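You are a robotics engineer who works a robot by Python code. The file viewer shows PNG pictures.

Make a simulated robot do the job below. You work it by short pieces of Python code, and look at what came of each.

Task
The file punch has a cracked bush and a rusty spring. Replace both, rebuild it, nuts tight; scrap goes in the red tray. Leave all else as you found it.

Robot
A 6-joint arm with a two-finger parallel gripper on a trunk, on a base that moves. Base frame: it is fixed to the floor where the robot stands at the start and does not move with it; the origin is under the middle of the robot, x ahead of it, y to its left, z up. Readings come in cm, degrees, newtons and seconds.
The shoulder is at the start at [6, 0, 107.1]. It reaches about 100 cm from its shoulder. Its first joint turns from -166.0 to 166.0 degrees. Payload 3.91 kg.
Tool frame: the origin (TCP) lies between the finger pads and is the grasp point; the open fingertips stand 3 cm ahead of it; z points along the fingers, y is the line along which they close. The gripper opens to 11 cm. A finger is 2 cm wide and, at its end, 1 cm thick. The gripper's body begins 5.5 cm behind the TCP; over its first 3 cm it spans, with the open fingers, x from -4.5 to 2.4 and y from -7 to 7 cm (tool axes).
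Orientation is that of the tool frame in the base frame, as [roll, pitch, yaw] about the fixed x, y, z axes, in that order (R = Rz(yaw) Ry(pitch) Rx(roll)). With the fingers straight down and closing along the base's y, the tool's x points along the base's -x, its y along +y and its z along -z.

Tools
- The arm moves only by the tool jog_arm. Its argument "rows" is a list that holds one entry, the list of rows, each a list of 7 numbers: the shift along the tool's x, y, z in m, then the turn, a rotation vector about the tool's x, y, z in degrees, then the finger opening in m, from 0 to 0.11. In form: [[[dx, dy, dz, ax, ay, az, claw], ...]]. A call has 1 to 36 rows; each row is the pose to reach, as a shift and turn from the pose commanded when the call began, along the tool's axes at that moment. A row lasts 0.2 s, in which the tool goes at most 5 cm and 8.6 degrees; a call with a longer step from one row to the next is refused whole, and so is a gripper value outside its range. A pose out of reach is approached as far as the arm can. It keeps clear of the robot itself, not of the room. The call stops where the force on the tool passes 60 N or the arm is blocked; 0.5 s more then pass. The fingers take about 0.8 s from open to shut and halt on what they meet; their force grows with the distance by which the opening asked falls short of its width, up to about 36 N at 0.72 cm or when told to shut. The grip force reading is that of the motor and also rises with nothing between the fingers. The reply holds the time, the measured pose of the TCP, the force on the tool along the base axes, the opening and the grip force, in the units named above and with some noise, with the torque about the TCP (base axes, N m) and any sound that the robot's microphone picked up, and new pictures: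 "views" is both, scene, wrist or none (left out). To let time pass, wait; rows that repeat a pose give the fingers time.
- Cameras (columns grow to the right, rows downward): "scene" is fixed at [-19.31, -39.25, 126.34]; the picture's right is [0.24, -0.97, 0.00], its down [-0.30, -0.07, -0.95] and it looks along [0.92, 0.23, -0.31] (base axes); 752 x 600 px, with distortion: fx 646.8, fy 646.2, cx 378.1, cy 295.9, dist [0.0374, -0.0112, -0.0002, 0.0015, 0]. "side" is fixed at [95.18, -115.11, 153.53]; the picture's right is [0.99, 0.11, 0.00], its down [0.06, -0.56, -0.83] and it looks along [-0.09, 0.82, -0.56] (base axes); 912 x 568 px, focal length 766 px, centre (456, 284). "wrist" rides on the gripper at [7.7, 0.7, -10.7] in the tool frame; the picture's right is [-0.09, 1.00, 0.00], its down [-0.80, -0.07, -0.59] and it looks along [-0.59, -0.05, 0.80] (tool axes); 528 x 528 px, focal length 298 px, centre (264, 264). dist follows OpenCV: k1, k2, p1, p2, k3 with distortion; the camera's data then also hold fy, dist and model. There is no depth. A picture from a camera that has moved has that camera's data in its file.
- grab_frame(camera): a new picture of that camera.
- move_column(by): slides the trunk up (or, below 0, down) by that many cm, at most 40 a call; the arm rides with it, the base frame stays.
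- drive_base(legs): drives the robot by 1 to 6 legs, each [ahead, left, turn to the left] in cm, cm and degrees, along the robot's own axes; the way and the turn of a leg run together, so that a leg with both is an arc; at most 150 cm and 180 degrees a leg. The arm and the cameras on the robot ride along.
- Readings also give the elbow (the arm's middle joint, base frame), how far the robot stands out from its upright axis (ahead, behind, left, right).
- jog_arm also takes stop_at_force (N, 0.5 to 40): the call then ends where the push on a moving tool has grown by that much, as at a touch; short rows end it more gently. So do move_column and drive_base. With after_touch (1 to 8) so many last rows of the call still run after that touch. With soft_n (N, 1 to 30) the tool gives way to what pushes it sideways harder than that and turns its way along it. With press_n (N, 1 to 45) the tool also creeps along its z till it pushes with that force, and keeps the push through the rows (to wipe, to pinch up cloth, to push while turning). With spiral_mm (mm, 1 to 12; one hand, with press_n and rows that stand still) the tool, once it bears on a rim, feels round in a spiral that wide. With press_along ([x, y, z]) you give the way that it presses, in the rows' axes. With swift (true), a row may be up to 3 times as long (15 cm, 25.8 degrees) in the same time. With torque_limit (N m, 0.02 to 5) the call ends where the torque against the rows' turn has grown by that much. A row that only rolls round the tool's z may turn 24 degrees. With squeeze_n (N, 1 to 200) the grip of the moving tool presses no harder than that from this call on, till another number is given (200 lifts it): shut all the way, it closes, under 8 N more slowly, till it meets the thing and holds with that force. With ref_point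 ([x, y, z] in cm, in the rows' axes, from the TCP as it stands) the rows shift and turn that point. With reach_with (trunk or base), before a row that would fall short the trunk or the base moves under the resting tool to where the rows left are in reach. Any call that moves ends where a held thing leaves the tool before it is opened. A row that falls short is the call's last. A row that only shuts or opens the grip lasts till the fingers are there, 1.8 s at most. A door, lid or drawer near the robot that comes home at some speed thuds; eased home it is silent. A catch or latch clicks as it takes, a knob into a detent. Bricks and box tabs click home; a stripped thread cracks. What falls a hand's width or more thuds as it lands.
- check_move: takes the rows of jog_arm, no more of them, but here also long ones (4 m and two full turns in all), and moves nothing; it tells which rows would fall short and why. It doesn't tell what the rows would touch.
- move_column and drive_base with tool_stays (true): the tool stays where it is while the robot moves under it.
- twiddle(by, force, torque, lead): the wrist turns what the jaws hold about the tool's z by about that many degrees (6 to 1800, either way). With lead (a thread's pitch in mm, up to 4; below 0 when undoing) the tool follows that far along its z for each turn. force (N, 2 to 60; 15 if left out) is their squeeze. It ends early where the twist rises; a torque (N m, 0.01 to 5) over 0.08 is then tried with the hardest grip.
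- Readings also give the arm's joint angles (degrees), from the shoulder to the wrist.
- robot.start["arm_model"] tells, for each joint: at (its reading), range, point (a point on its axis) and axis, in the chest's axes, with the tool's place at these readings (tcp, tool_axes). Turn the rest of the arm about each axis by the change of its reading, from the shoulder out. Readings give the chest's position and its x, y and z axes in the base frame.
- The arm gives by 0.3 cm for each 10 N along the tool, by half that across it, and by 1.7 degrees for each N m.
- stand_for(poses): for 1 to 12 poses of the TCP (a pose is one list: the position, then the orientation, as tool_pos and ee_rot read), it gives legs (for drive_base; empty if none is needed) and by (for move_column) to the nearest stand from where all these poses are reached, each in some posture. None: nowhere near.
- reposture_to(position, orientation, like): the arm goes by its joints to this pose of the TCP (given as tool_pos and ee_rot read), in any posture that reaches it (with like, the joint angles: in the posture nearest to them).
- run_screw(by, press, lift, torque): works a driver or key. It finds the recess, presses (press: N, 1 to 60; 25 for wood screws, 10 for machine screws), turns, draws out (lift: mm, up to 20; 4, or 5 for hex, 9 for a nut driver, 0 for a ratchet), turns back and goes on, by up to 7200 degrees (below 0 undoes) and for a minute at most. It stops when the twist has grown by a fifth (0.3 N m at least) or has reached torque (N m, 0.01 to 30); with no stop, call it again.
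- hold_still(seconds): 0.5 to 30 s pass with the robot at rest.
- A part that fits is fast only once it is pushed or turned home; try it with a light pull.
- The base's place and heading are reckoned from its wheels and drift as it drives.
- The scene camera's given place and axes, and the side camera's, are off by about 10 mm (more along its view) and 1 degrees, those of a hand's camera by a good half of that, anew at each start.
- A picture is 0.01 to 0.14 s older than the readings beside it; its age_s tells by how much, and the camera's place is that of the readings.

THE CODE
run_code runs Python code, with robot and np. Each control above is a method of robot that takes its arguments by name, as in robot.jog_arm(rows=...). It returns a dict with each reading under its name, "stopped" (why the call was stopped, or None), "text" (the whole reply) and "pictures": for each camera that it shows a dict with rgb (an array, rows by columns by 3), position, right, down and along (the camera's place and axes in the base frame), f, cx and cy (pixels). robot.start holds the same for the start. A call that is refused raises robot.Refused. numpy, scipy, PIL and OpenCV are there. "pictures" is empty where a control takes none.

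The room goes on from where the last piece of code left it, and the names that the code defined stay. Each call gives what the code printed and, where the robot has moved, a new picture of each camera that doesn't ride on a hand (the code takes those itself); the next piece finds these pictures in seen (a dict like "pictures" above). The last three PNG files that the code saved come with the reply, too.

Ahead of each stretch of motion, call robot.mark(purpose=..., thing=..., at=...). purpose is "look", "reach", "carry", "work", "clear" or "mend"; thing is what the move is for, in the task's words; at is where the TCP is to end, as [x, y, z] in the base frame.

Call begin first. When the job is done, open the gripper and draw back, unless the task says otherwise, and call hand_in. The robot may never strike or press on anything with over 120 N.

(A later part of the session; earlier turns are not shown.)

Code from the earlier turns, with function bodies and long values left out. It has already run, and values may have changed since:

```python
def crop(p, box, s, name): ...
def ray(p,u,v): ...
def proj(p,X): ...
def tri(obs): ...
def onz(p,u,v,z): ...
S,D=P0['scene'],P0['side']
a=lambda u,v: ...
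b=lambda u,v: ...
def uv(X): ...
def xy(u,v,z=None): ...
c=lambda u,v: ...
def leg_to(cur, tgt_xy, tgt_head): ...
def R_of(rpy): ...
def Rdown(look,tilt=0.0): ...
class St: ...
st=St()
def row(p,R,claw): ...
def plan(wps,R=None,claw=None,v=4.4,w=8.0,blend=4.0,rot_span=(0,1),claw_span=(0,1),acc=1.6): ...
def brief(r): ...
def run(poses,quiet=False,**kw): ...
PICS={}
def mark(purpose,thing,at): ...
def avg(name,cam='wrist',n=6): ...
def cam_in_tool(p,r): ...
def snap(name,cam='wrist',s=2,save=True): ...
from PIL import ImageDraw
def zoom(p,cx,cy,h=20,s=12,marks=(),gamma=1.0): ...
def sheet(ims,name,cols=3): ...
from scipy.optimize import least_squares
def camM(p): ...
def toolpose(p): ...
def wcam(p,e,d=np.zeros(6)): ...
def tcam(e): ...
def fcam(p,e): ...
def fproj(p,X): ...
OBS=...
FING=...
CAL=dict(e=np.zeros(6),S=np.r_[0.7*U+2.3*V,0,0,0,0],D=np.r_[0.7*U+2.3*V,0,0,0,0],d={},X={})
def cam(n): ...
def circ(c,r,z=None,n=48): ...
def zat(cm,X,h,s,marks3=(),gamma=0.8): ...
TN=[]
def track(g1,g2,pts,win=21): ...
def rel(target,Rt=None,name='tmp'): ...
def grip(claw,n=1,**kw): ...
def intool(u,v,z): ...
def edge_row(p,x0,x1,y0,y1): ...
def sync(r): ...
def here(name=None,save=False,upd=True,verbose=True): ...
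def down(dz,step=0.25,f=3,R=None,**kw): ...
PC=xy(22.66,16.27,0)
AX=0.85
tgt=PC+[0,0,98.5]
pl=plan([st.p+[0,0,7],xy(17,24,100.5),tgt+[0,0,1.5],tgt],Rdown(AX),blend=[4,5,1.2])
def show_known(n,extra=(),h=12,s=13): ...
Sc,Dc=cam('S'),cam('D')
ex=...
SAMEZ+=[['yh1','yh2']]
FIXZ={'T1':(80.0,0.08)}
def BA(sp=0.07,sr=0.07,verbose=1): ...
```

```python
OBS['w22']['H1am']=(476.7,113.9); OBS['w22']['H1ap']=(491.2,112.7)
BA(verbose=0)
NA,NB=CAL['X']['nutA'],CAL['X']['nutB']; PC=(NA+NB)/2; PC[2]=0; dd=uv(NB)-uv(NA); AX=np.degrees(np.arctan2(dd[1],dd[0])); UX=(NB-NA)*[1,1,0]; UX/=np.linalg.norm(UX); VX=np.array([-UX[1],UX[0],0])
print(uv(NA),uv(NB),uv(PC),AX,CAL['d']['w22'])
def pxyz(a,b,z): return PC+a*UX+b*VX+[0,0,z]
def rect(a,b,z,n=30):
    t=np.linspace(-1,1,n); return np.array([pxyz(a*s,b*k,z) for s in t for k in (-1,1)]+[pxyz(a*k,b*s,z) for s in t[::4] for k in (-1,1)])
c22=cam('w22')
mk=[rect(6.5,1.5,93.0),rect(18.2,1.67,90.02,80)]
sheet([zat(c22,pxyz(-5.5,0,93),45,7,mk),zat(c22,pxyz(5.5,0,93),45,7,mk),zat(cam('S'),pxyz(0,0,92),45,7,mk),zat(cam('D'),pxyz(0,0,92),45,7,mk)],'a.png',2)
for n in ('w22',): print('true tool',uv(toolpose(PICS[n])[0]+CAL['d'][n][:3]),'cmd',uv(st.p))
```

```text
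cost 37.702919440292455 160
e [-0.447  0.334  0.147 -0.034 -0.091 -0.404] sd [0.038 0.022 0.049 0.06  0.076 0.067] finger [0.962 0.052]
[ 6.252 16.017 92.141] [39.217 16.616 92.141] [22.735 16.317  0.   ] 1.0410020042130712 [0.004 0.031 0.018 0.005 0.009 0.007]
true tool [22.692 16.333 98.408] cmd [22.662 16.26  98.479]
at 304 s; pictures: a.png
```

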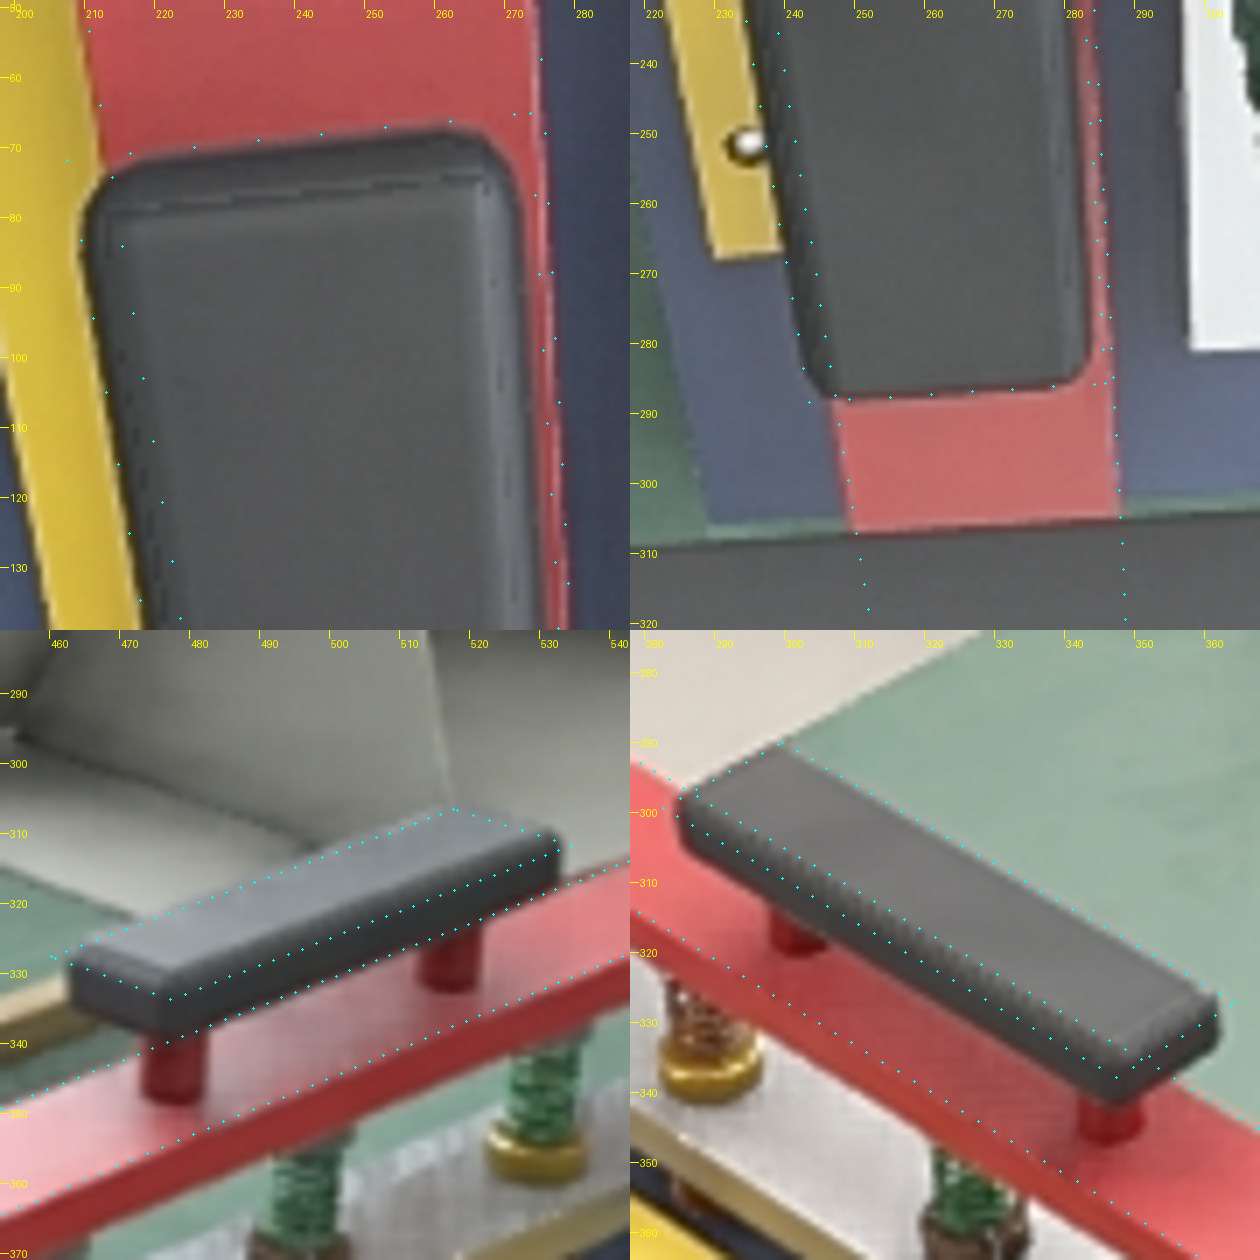

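```python
def relabel(n):
    tp,Rt=toolpose(PICS[n]); d=CAL['d'][n]
    st.p=tp+d[:3]; st.n=6
relabel('w22')
BEAM_P=PC+[0,0,94.0]; BEAM_R=Rdown(AX)
mark('reach','beam of the file punch',BEAM_P)
r=run(plan([BEAM_P],BEAM_R,v=2.0)); here('w23')
r=grip(0.0,squeeze_n=200); here('w24')
sheet([zoom(cam('w23'),255,180,130,3),zoom(cam('w24'),255,180,130,3)],'a.png',2)
```

```text
t 304.7 uvz [22.71 16.32 94.  ] rot [-179.8, -0.3, 146.1] F [0.2, 0.2, 0.2] M [-0.01, -0.01, 0.01] open 4.98 grip 0.0 stop: None {"joints allow a turn about the tool's z of": [280.0, -60.0], 'stops so far': 1}
pic [22.881 16.308 94.04 ] read [22.71 16.32 94.  ] cmd [22.735 16.317 94.   ] rot err [ 0.059  0.24  -0.293]
t 305.6 uvz [22.685 16.303 94.03 ] rot [-179.8, -0.2, 146.1] F [-1.4, 0.6, 0.2] M [-0.04, 0.07, -0.02] open 2.97 grip 36.3 stop: None {'mean force': [-0.2, 0.01, 0.28], "joints allow a turn about the tool's z of": [280.0, -60.0], 'stops so far': 1}
pic [22.855 16.299 94.069] read [22.685 16.303 94.03 ] cmd [22.747 16.316 94.004] rot err [ 0.024  0.127 -0.218]
at 306 s; pictures: scene, side, a.png
```

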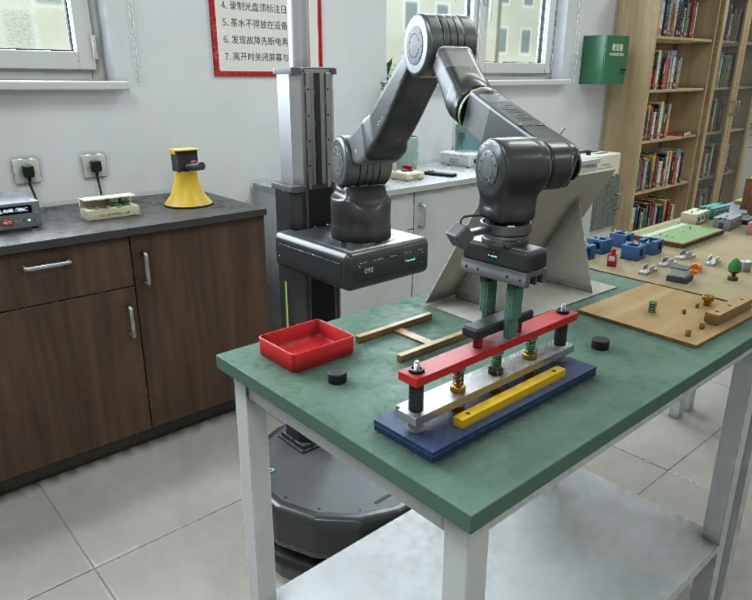

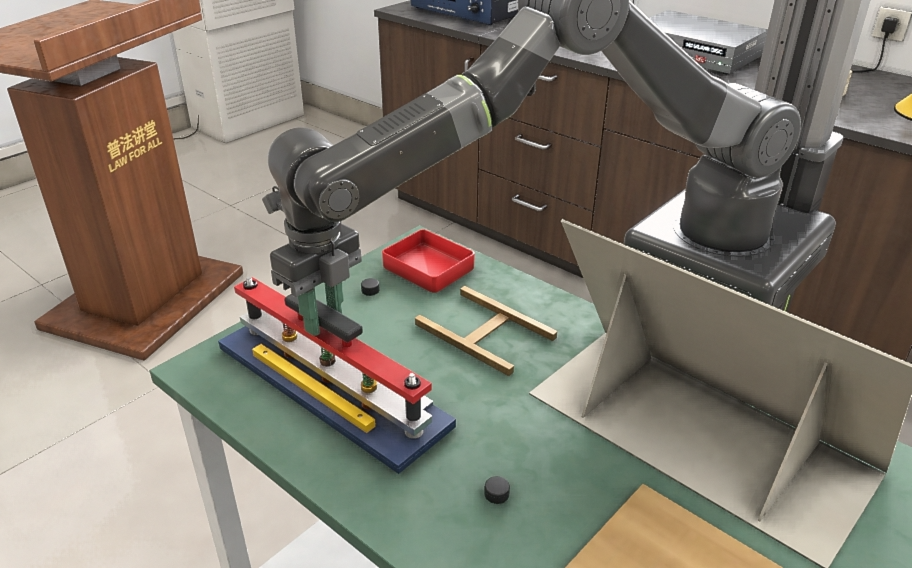

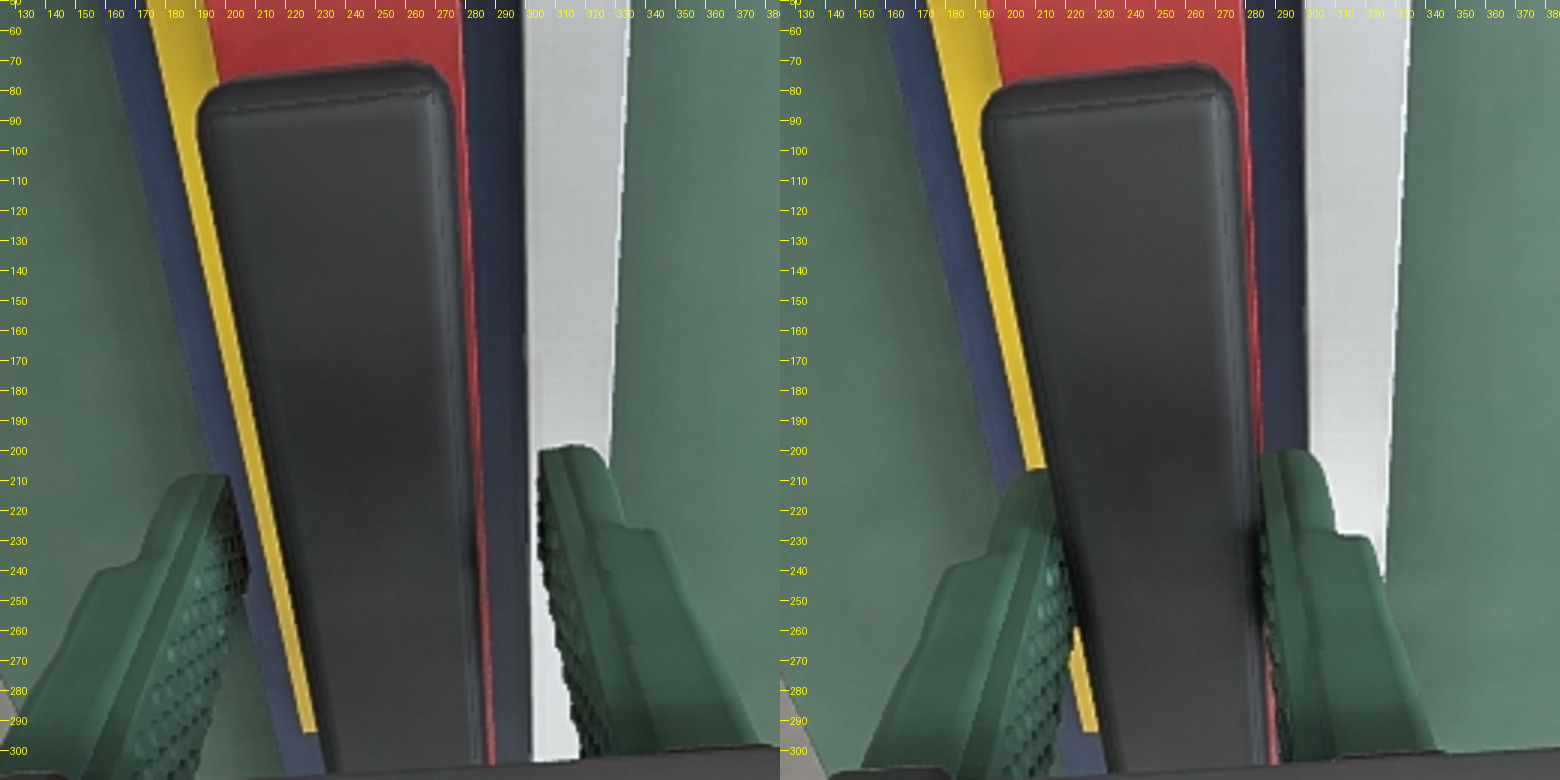

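```python
BEAM_CMD=(st.p.copy(),st.R)
mark('carry','beam of the file punch',xy(22.7,28.6,85.3))
zs=[0.15,0.4,0.7,1.05,1.4,1.8,2.3,2.9,3.5,4.0,4.3]
r=run([(st.p+[0,0,z],st.R,0.0) for z in zs],stop_at_force=12); here('w25')
Dn=avg('Dx','side',3); Sn=avg('Sx','scene',3)
crop(Sn,(380,270,600,450),6,'a.png'); crop(Dn,(215,230,465,450),5,'b.png')
```

```text
t 308.2 uvz [22.685 16.303 98.32 ] rot [180.0, -0.1, 146.2] F [-0.4, 0.9, -4.9] M [0.02, 0.01, 0.02] open 2.97 grip 35.9 stop: None {"joints allow a turn about the tool's z of": [280.0, -60.0], 'stops so far': 1}
pic [22.789 16.16  98.331] read [22.685 16.303 98.32 ] cmd [22.751 16.313 98.313] rot err [ 0.041  0.064 -0.183]
at 308 s; pictures: scene, side, a.png, b.png
```

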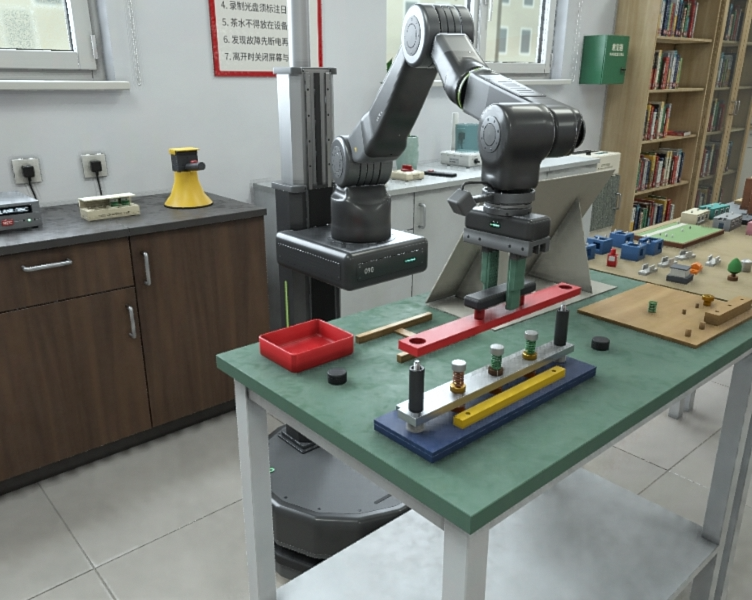

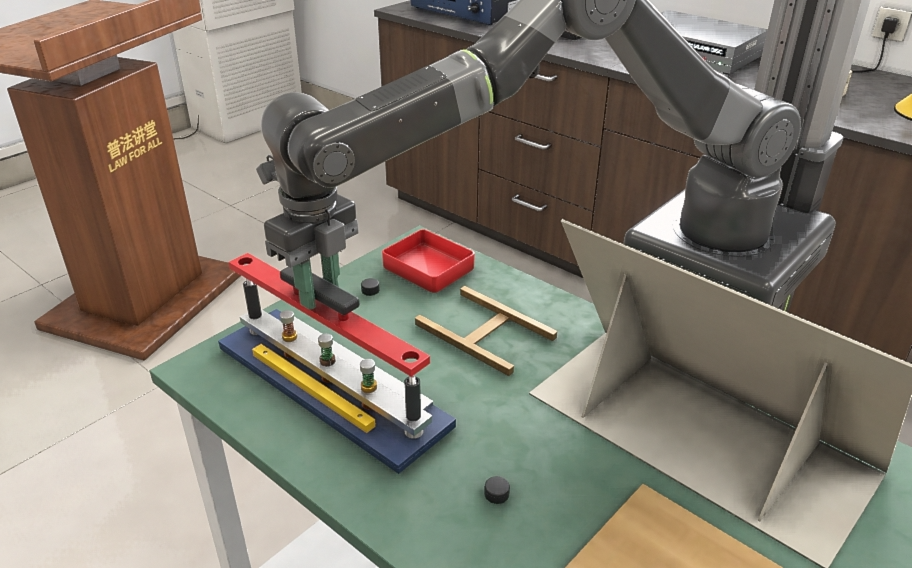

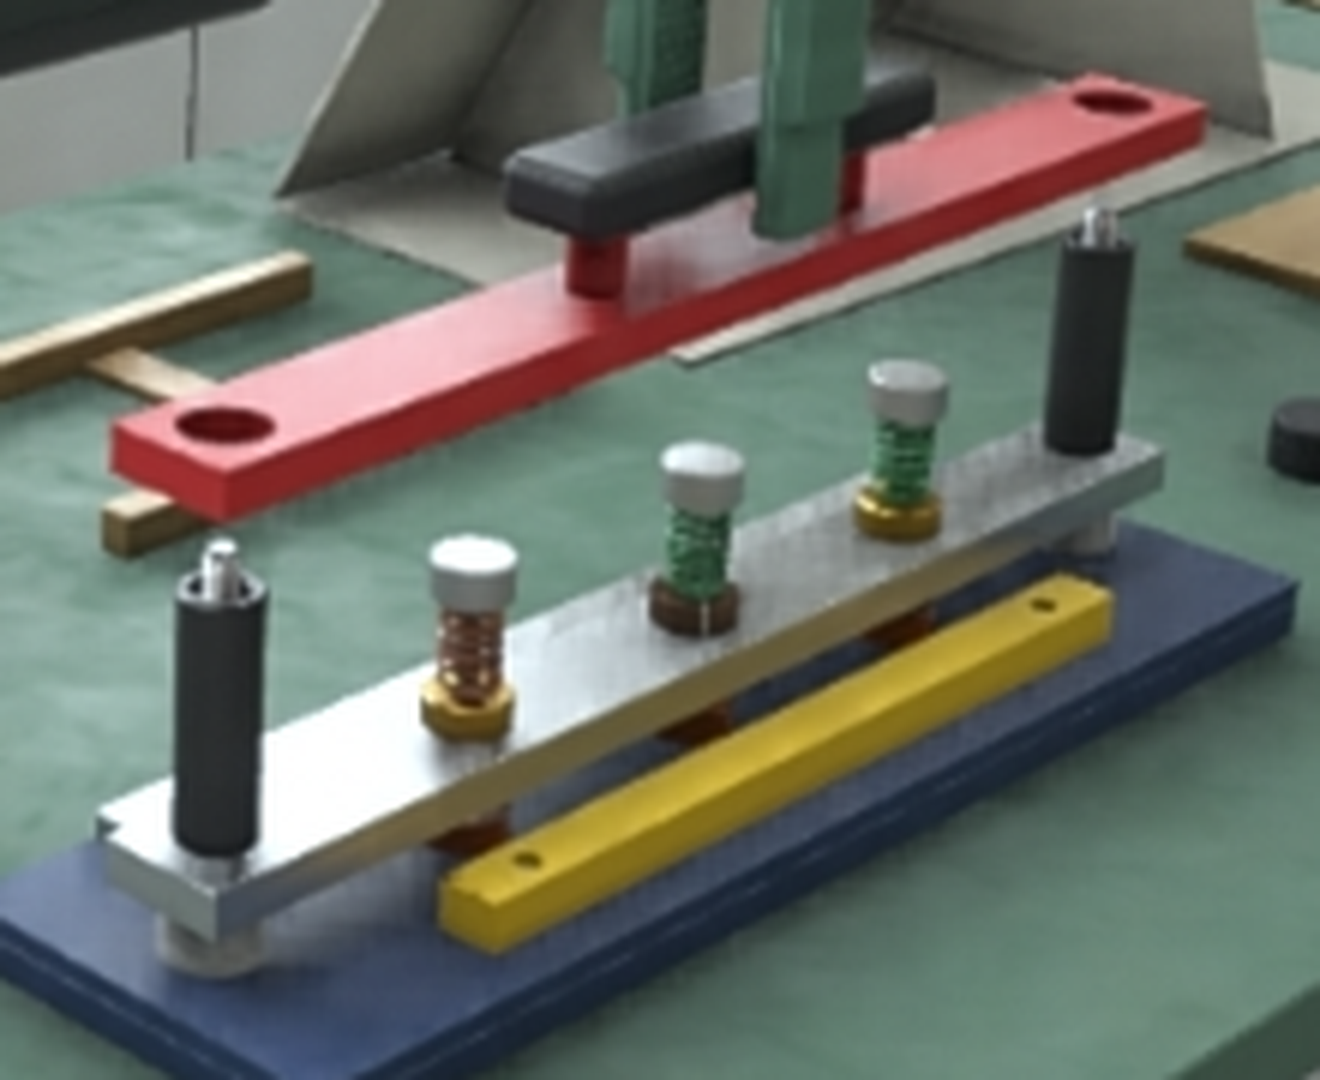

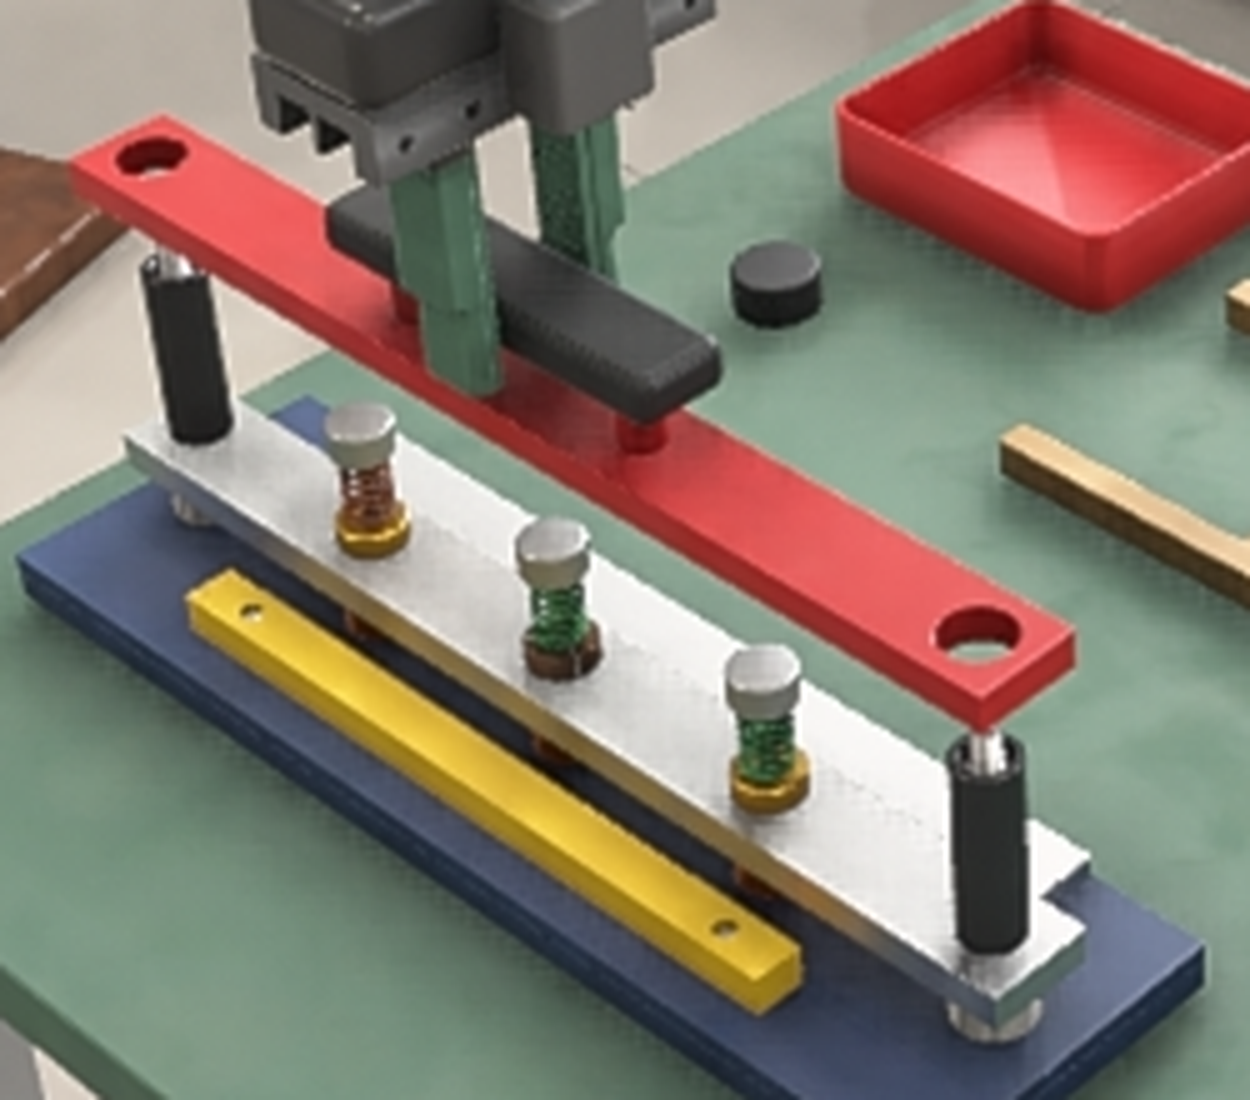

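```python
BEAM_PK=pxyz(0,12.4,85.1)
pl=plan([pxyz(0,11,98.5),BEAM_PK+[0,0,6],BEAM_PK+[0,0,0.9]],BEAM_R,blend=[6,2],v=3.2,acc=1.0)
print(np.array([uv(q[0]) for q in pl]).round(1).tolist())
r=run(pl); here('w26')
r=down(1.5,step=0.2,f=4); here('w27',True)
```

```text
[[22.7, 16.8, 98.3], [22.7, 18.0, 98.3], [22.7, 20.2, 98.4], [22.6, 23.0, 98.3], [22.6, 25.8, 97.6], [22.5, 27.8, 95.6], [22.5, 28.4, 92.7], [22.5, 28.7, 89.9], [22.5, 28.7, 87.8], [22.5, 28.7, 86.5], [22.5, 28.7, 86.0]]
t 310.8 uvz [22.318 28.571 85.9  ] rot [-179.9, 0.0, 146.5] F [0.3, -0.8, -3.7] M [0.0, 0.0, -0.02] open 2.97 grip 35.8 stop: None {"joints allow a turn about the tool's z of": [280.0, -60.0], 'stops so far': 1}
pic [22.4   28.512 86.199] read [22.318 28.571 85.9  ] cmd [22.509 28.715 86.   ] rot err [0.083 0.033 0.062]
t 312.8 uvz [22.529 28.705 85.13 ] rot [-179.9, 0.0, 146.5] F [0.0, -0.1, -4.4] M [0.07, 0.06, 0.0] open 2.97 grip 36.4 stop: stopped in row 8: the force on the tool changed by as much as was asked; the commanded pose now lies on the row's line, as far along as the tool got {"joints allow a turn about the tool's z of": [280.0, -60.0], 'stops so far': 1, 'stopped in row 8': "the force on the tool changed by as much as was asked; the commanded pose now lies on the row's line, as far along as the tool got"}
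pic [22.547 28.564 85.23 ] read [22.529 28.705 85.13 ] cmd [22.529 28.705 85.13 ] rot err [ 0.132 -0.     0.082]
at 313 s; pictures: scene, side, w27.png
```

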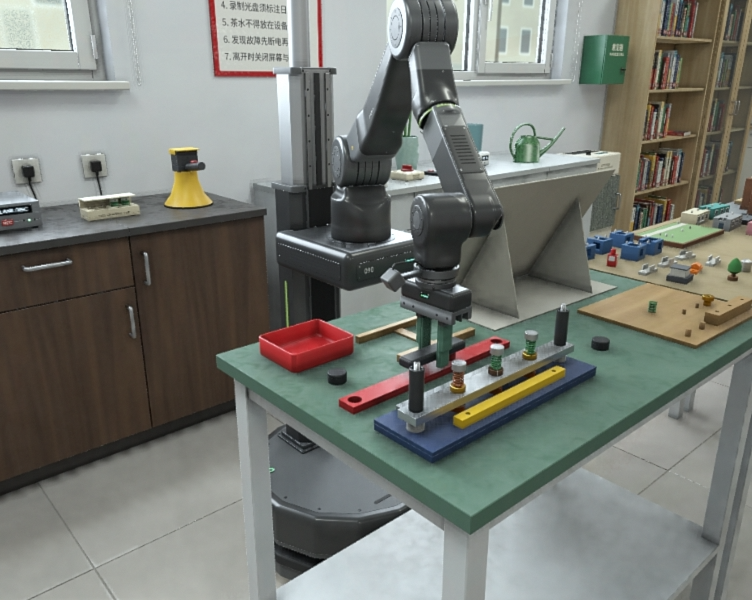

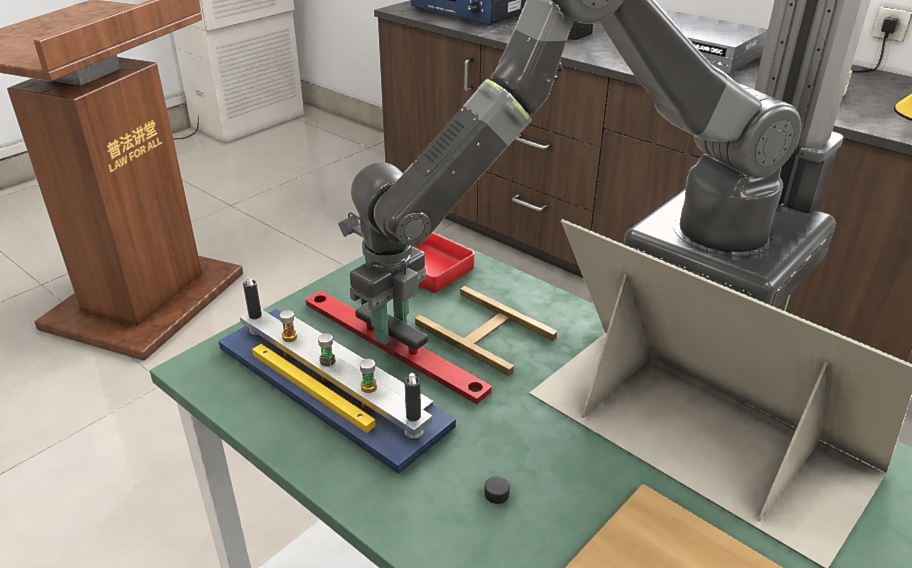

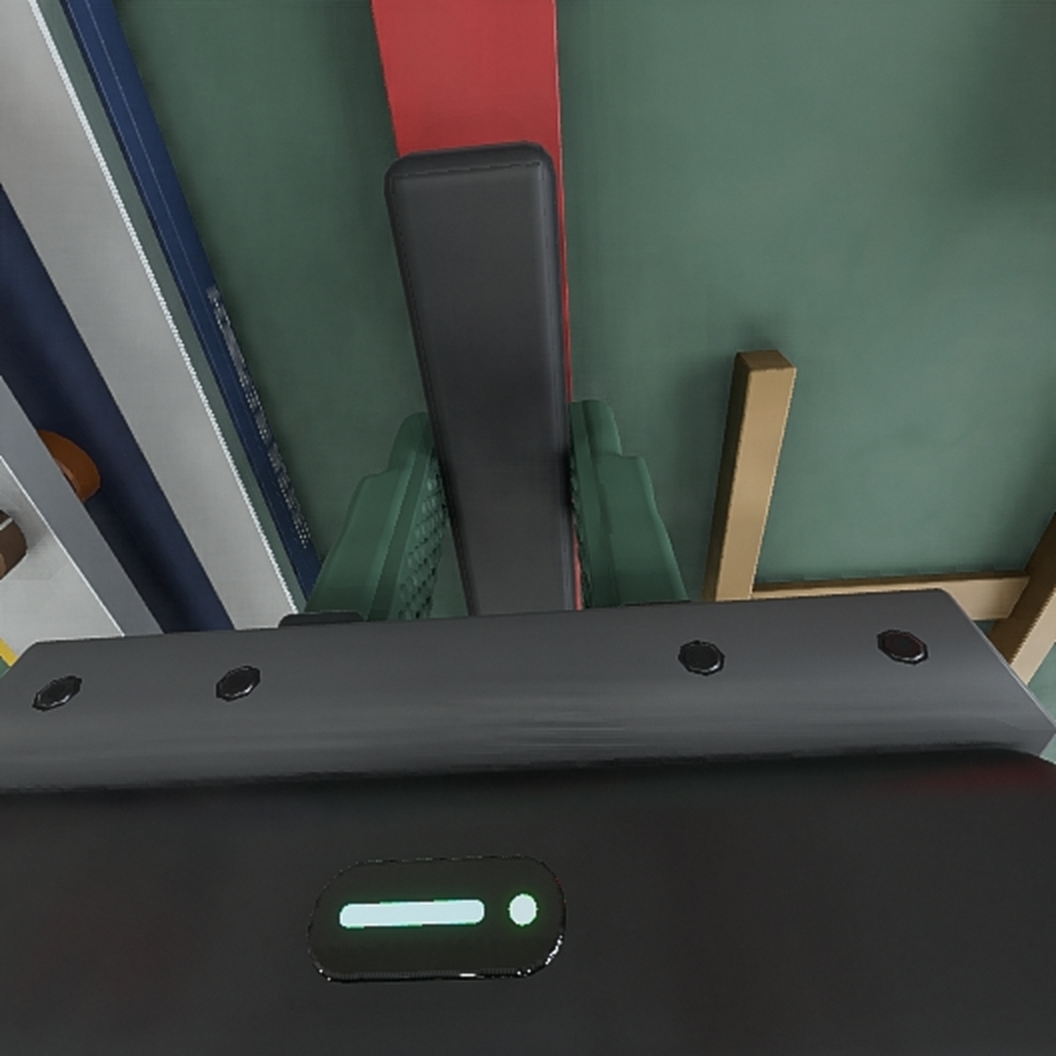

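```python
BEAM_PK=st.p.copy(); BEAM_PK_R=st.R
mark('clear','beam of the file punch',st.p+[0,0,4])
r=run([(st.p-[0,0,0.06],st.R,5.0)]*3); here('w28')
Dn=avg('D1','side',5); Sn=avg('S1','scene',5)
def cam(n):
    if n[0]=='S': return fcam(PICS['S0' if n=='S' else n],CAL['S'])
    if n[0]=='D': return fcam(PICS['D0' if n=='D' else n],CAL['D'])
    return wcam(PICS[n],CAL['e'],CAL['d'].get(n,np.zeros(6)))
ims=[]
for n in ('S1','D1'):
    for a_ in (-8,0,8):
        X=pxyz(a_,0,0); mk=[circ(X,1.05,88.8,24),circ(X,1.05,87.8,24),circ(X,1.15,85.2,24),circ(X,1.15,84.45,24)]
        ims.append(zat(cam(n),pxyz(a_,0,86.5),22,11,mk))
sheet(ims,'a.png',3)
Sc,Dc=cam('S'),cam('D')
for n,(s,d) in {'plateA_m':(a(277,743),b(179,304)),'plateB_m':(a(1069,375),b(964,809))}.items():
    X,e=tri([(Sc,s),(Dc,d)]); print(n,uv(X),e)
```

```text
t 314.0 uvz [22.47  28.615 84.99 ] rot [-179.9, 0.0, 146.5] F [0.1, 0.9, -0.2] M [-0.01, 0.01, -0.05] open 5.01 grip 0.1 stop: None {'mean force': [-0.27, 0.05, 0.3], "joints allow a turn about the tool's z of": [280.0, -60.0], 'stops so far': 1}
pic [22.568 28.531 85.135] read [22.47  28.615 84.99 ] cmd [22.534 28.67  85.095] rot err [ 0.013 -0.097  0.051]
plateA_m [ 4.681 14.347 84.449] [0.09, 0.09]
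plateB_m [40.869 14.956 84.475] [0.01, 0.01]
at 314 s; pictures: scene, side, a.png
```

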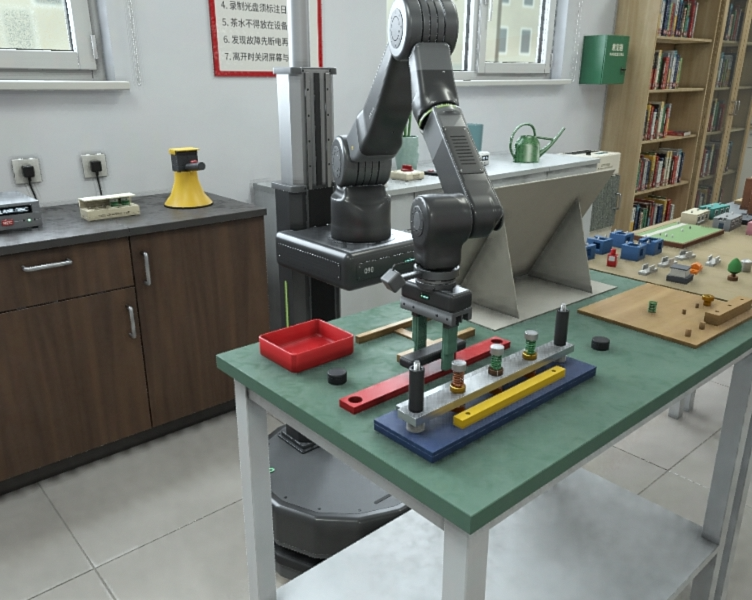

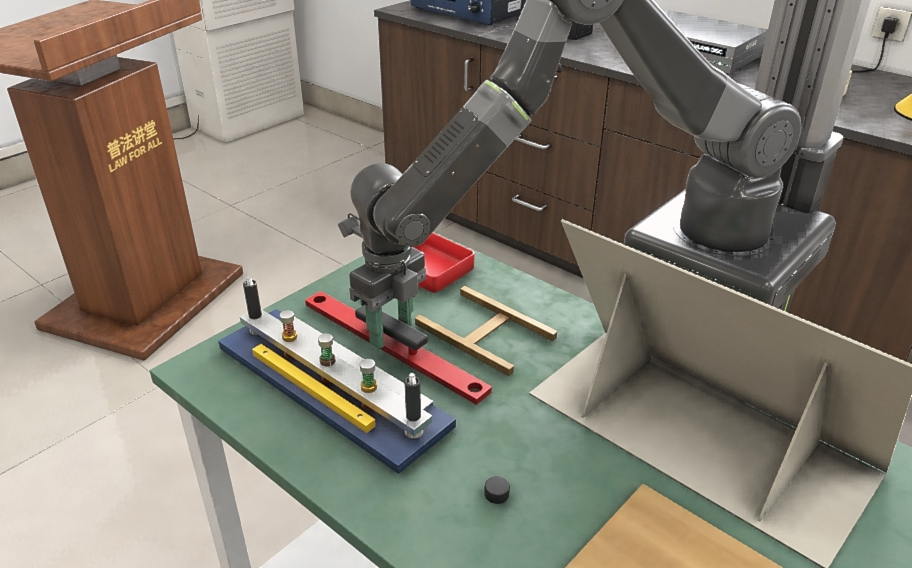

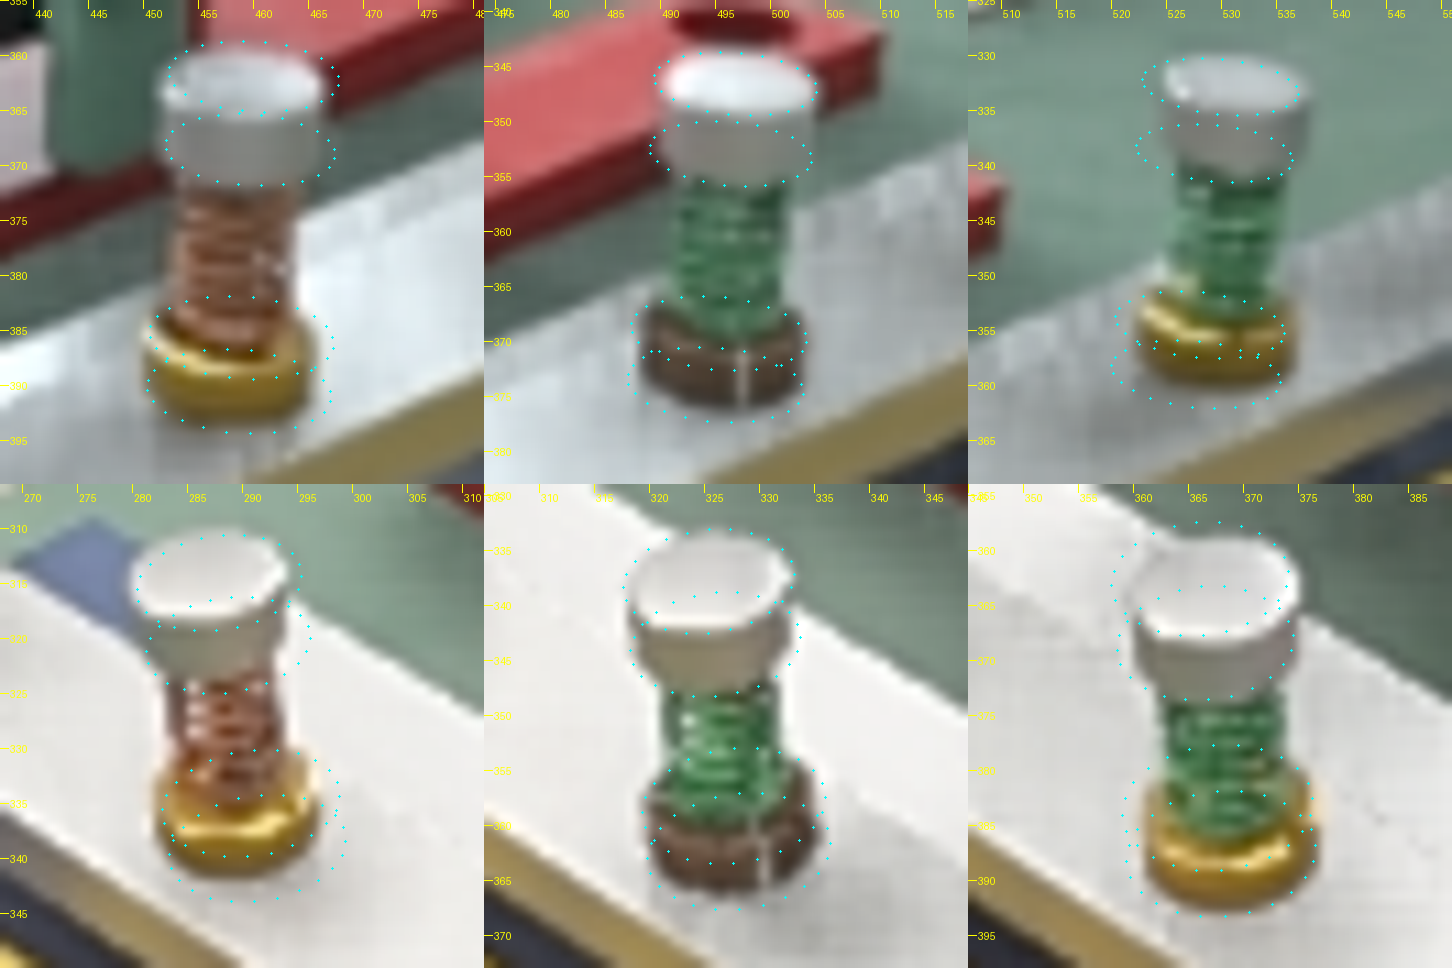

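```python
RW=Rdown(AX)
P1=pxyz(-8.25,0,88.8); P2=pxyz(0,0,88.8)
mark('reach','pin with the rusty spring',P1+[0,0,1.7])
tgt=P1+[0,0,5.0]
pl=plan([st.p+[0,0,8],tgt+[0,0,2]+1.0*VX,tgt],RW,blend=[4,1.8],v=4.0)
pl=[(p_,R_,5.0 if i<3 else 3.6) for i,(p_,R_,c_) in enumerate(pl)]
print(np.array([uv(q[0]) for q in pl]).round(1).tolist())
r=run(pl); here('w29',True)
X=P1; sheet([zat(cam('w29'),P1-[0,0,1.5],45,10,[circ(X,1.0,88.8),circ(X,1.03,85.3),circ(X,1.03,84.55)])],'a.png',1)
```

```text
[[22.5, 28.6, 85.8], [22.5, 28.6, 87.8], [22.4, 28.4, 91.0], [20.9, 26.4, 93.5], [18.9, 23.5, 94.3], [16.9, 20.6, 95.0], [15.1, 18.0, 95.5], [14.5, 16.5, 94.4], [14.5, 16.2, 93.8]]
t 316.3 uvz [14.178 16.293 93.61 ] rot [-180.0, 0.1, 146.5] F [-0.3, -0.1, 0.2] M [0.01, 0.0, 0.02] open 3.6 grip 0.2 stop: None {"joints allow a turn about the tool's z of": [280.0, -50.0], 'stops so far': 1}
pic [14.346 16.182 93.727] read [14.178 16.293 93.61 ] cmd [14.486 16.167 93.8  ] rot err [0.109 0.034 0.09 ]
at 316 s; pictures: scene, side, w29.png, a.png
```

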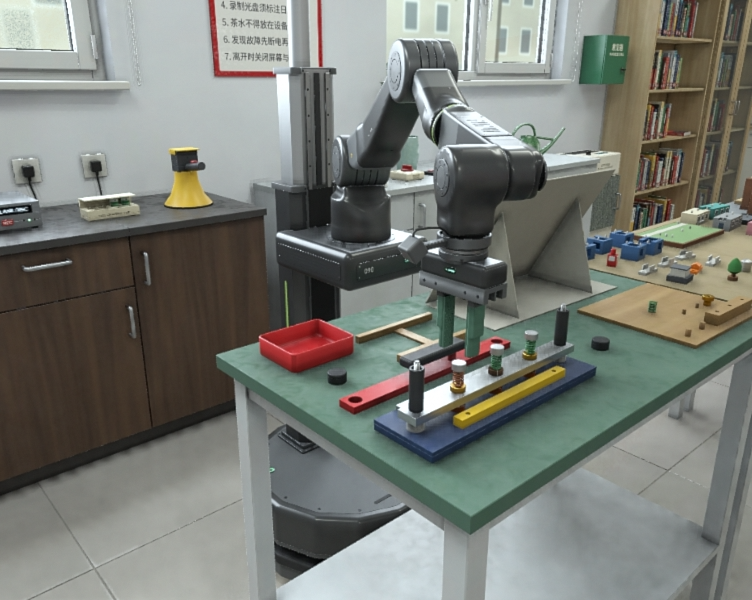

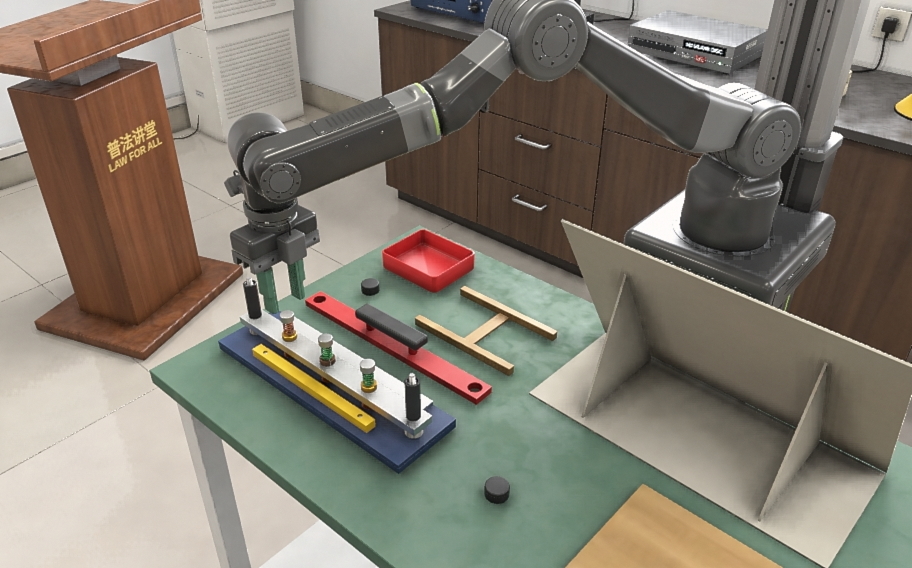

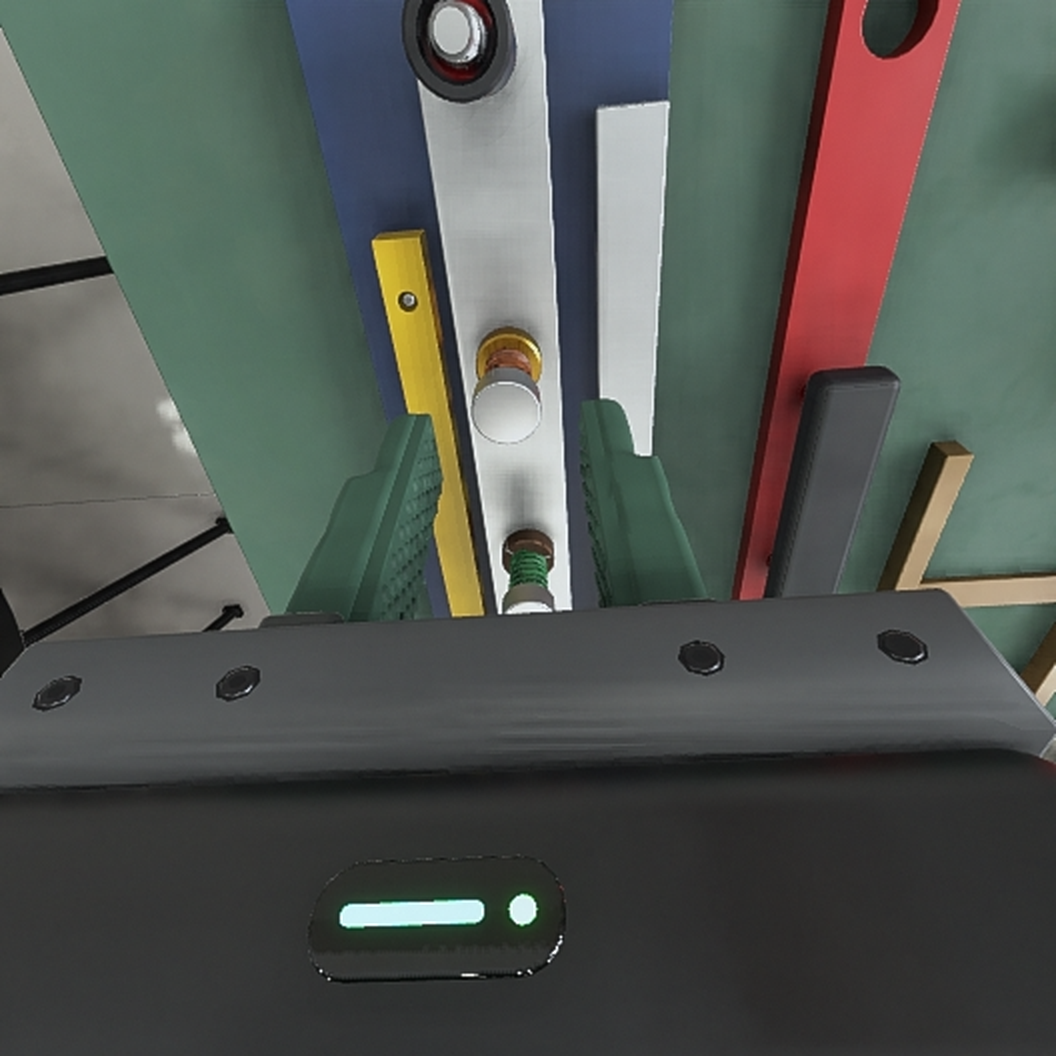

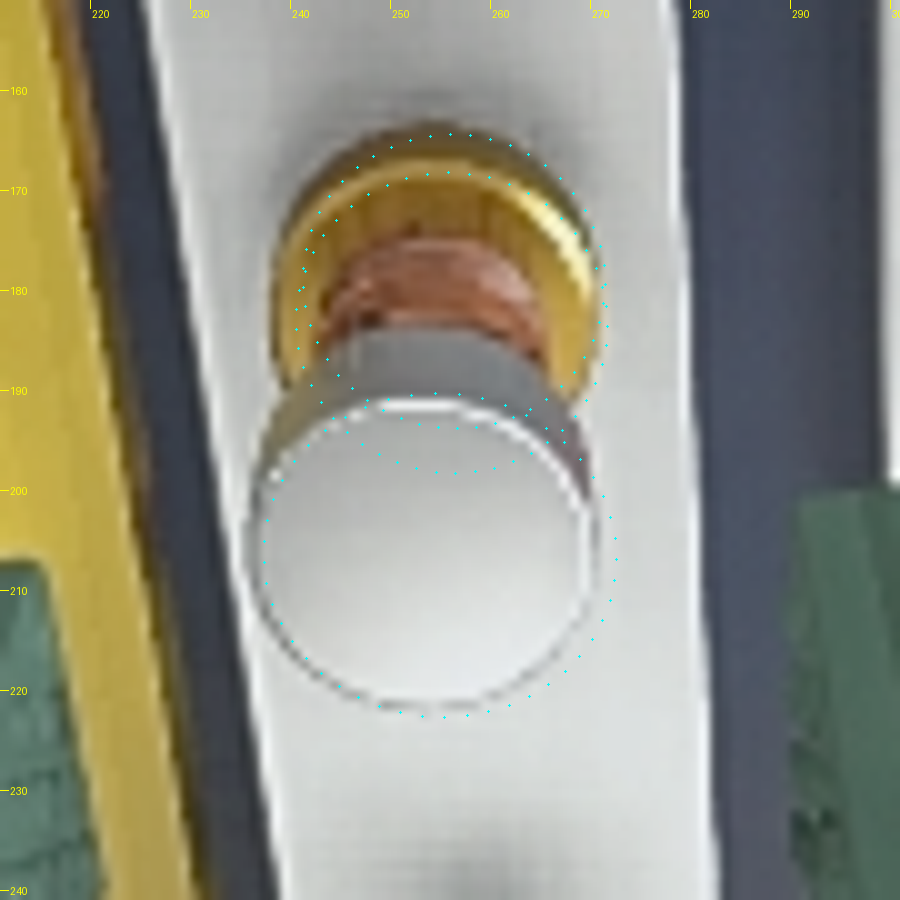

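```python
from scipy.ndimage import map_coordinates, gaussian_filter
def fitcirc(n,c0,r,arcs=((0,360),),free='xy',rng=3.0,it=3,sign=0,show=None,N=90):
    """circle in the tool frame (angle 0 = toward the camera, 90 = +y); edges along the normals"""
    p=PICS[n]; img=gaussian_filter(p['rgb'].astype(float),(0.5,0.5,0)); tc=tcam(CAL['e'])
    t=np.radians(np.concatenate([np.arange(a0,a1,360/N) for a0,a1 in arcs]))
    par=dict(x=c0[0],y=c0[1],z=c0[2],r=r)
    def pts(q,t=t,dr=0): return fproj(tc,np.stack([q['x']+(q['r']+dr)*np.cos(t),q['y']+(q['r']+dr)*np.sin(t),q['z']+0*t],1))
    for k in range(it):
        P_=pts(par); T_=pts(par,t+0.01)-pts(par,t-0.01); Nn=np.stack([T_[:,1],-T_[:,0]],1); Nn/=np.linalg.norm(Nn,axis=1)[:,None]
        Nn*=np.sign(((pts(par,t,0.05)-P_)*Nn).sum(1))[:,None]
        rr=rng if k==0 else min(rng,1.5); s=np.arange(-rr-0.5,rr+0.51,0.1)
        Q=P_[:,None]+s[None,:,None]*Nn[:,None]
        val=np.stack([map_coordinates(img[...,ch],[Q[...,1]-0.5,Q[...,0]-0.5],order=3,mode='nearest') for ch in range(3)],-1)
        d=val[:,10:]-val[:,:-10]; g=np.linalg.norm(d,axis=2) if sign==0 else sign*d.mean(2); sm=s[5:-5]
        E=P_+sm[g.argmax(1)][:,None]*Nn; w=np.clip(g.max(1)/max(np.median(g.max(1)),1e-6),0,1)
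        def res(x):
            q=dict(par); q.update(zip(free,x)); return w*((pts(q)-E)*Nn).sum(1)
        so=least_squares(res,[par[f] for f in free],loss='cauchy',f_scale=0.4); par.update(zip(free,so.x))
    if show is not None:
        q=pts(par,np.linspace(0,2*np.pi,40)); show.append(zoom(p,*q.mean(0),34,10,[q]))
    return np.array([par['x'],par['y'],par['z']]),par['r'],float(np.median(np.abs(so.fun)))
sh=[]
print(fitcirc('w29',[0,0,5.0],1.0,arcs=((90,270),),free='xyr',show=sh))
print(fitcirc('w29',[0,0,5.0+4.2],1.1,arcs=((-90,90),),free='xyr',show=sh))
print(fitcirc('w29',[0,0,6.0],1.0,arcs=((-25,25),),free='x',show=sh))
sheet(sh,'a.png',3)
def landmarks(n,obs,upd=True):
    """tool pose from known points of the punch; relabels the commanded pose"""
    p=PICS[n]; Xs=np.array([CAL['X'][k] for k in obs]); q=np.array(list(obs.values()))
    def res(d): return np.r_[(np.atleast_2d(fproj(wcam(p,CAL['e'],d),Xs))-q).ravel()/0.4,d[:3]/0.1,d[3:]/0.07]
    so=least_squares(res,np.zeros(6)); CAL['d'][n]=so.x; tp=toolpose(p)[0]+so.x[:3]
    print('landmarks',uv(tp),'cmd',uv(st.p),'res px',(so.fun[:-6]*0.4).round(1))
    if upd: st.p=tp; st.n=8
sheet(show_known('w29'),'b.png',4)
```

```text
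(array([-0.03 , -0.191,  5.   ]), np.float64(1.047813156172466), 0.21880092049863623)
(array([-0.122, -0.193,  9.2  ]), np.float64(1.0727569816744358), 0.3020802728429957)
(array([-0.208,  0.   ,  6.   ]), 1.0, 0.15433421501778005)
w29 H1am [473.9 228.7]
w29 H1ap [487.5 227.8]
w29 st3 [335.5  50.2]
w29 st4 [298.   53.5]
w29 yh1 [204.6 150.8]
at 316 s; pictures: b.png
```

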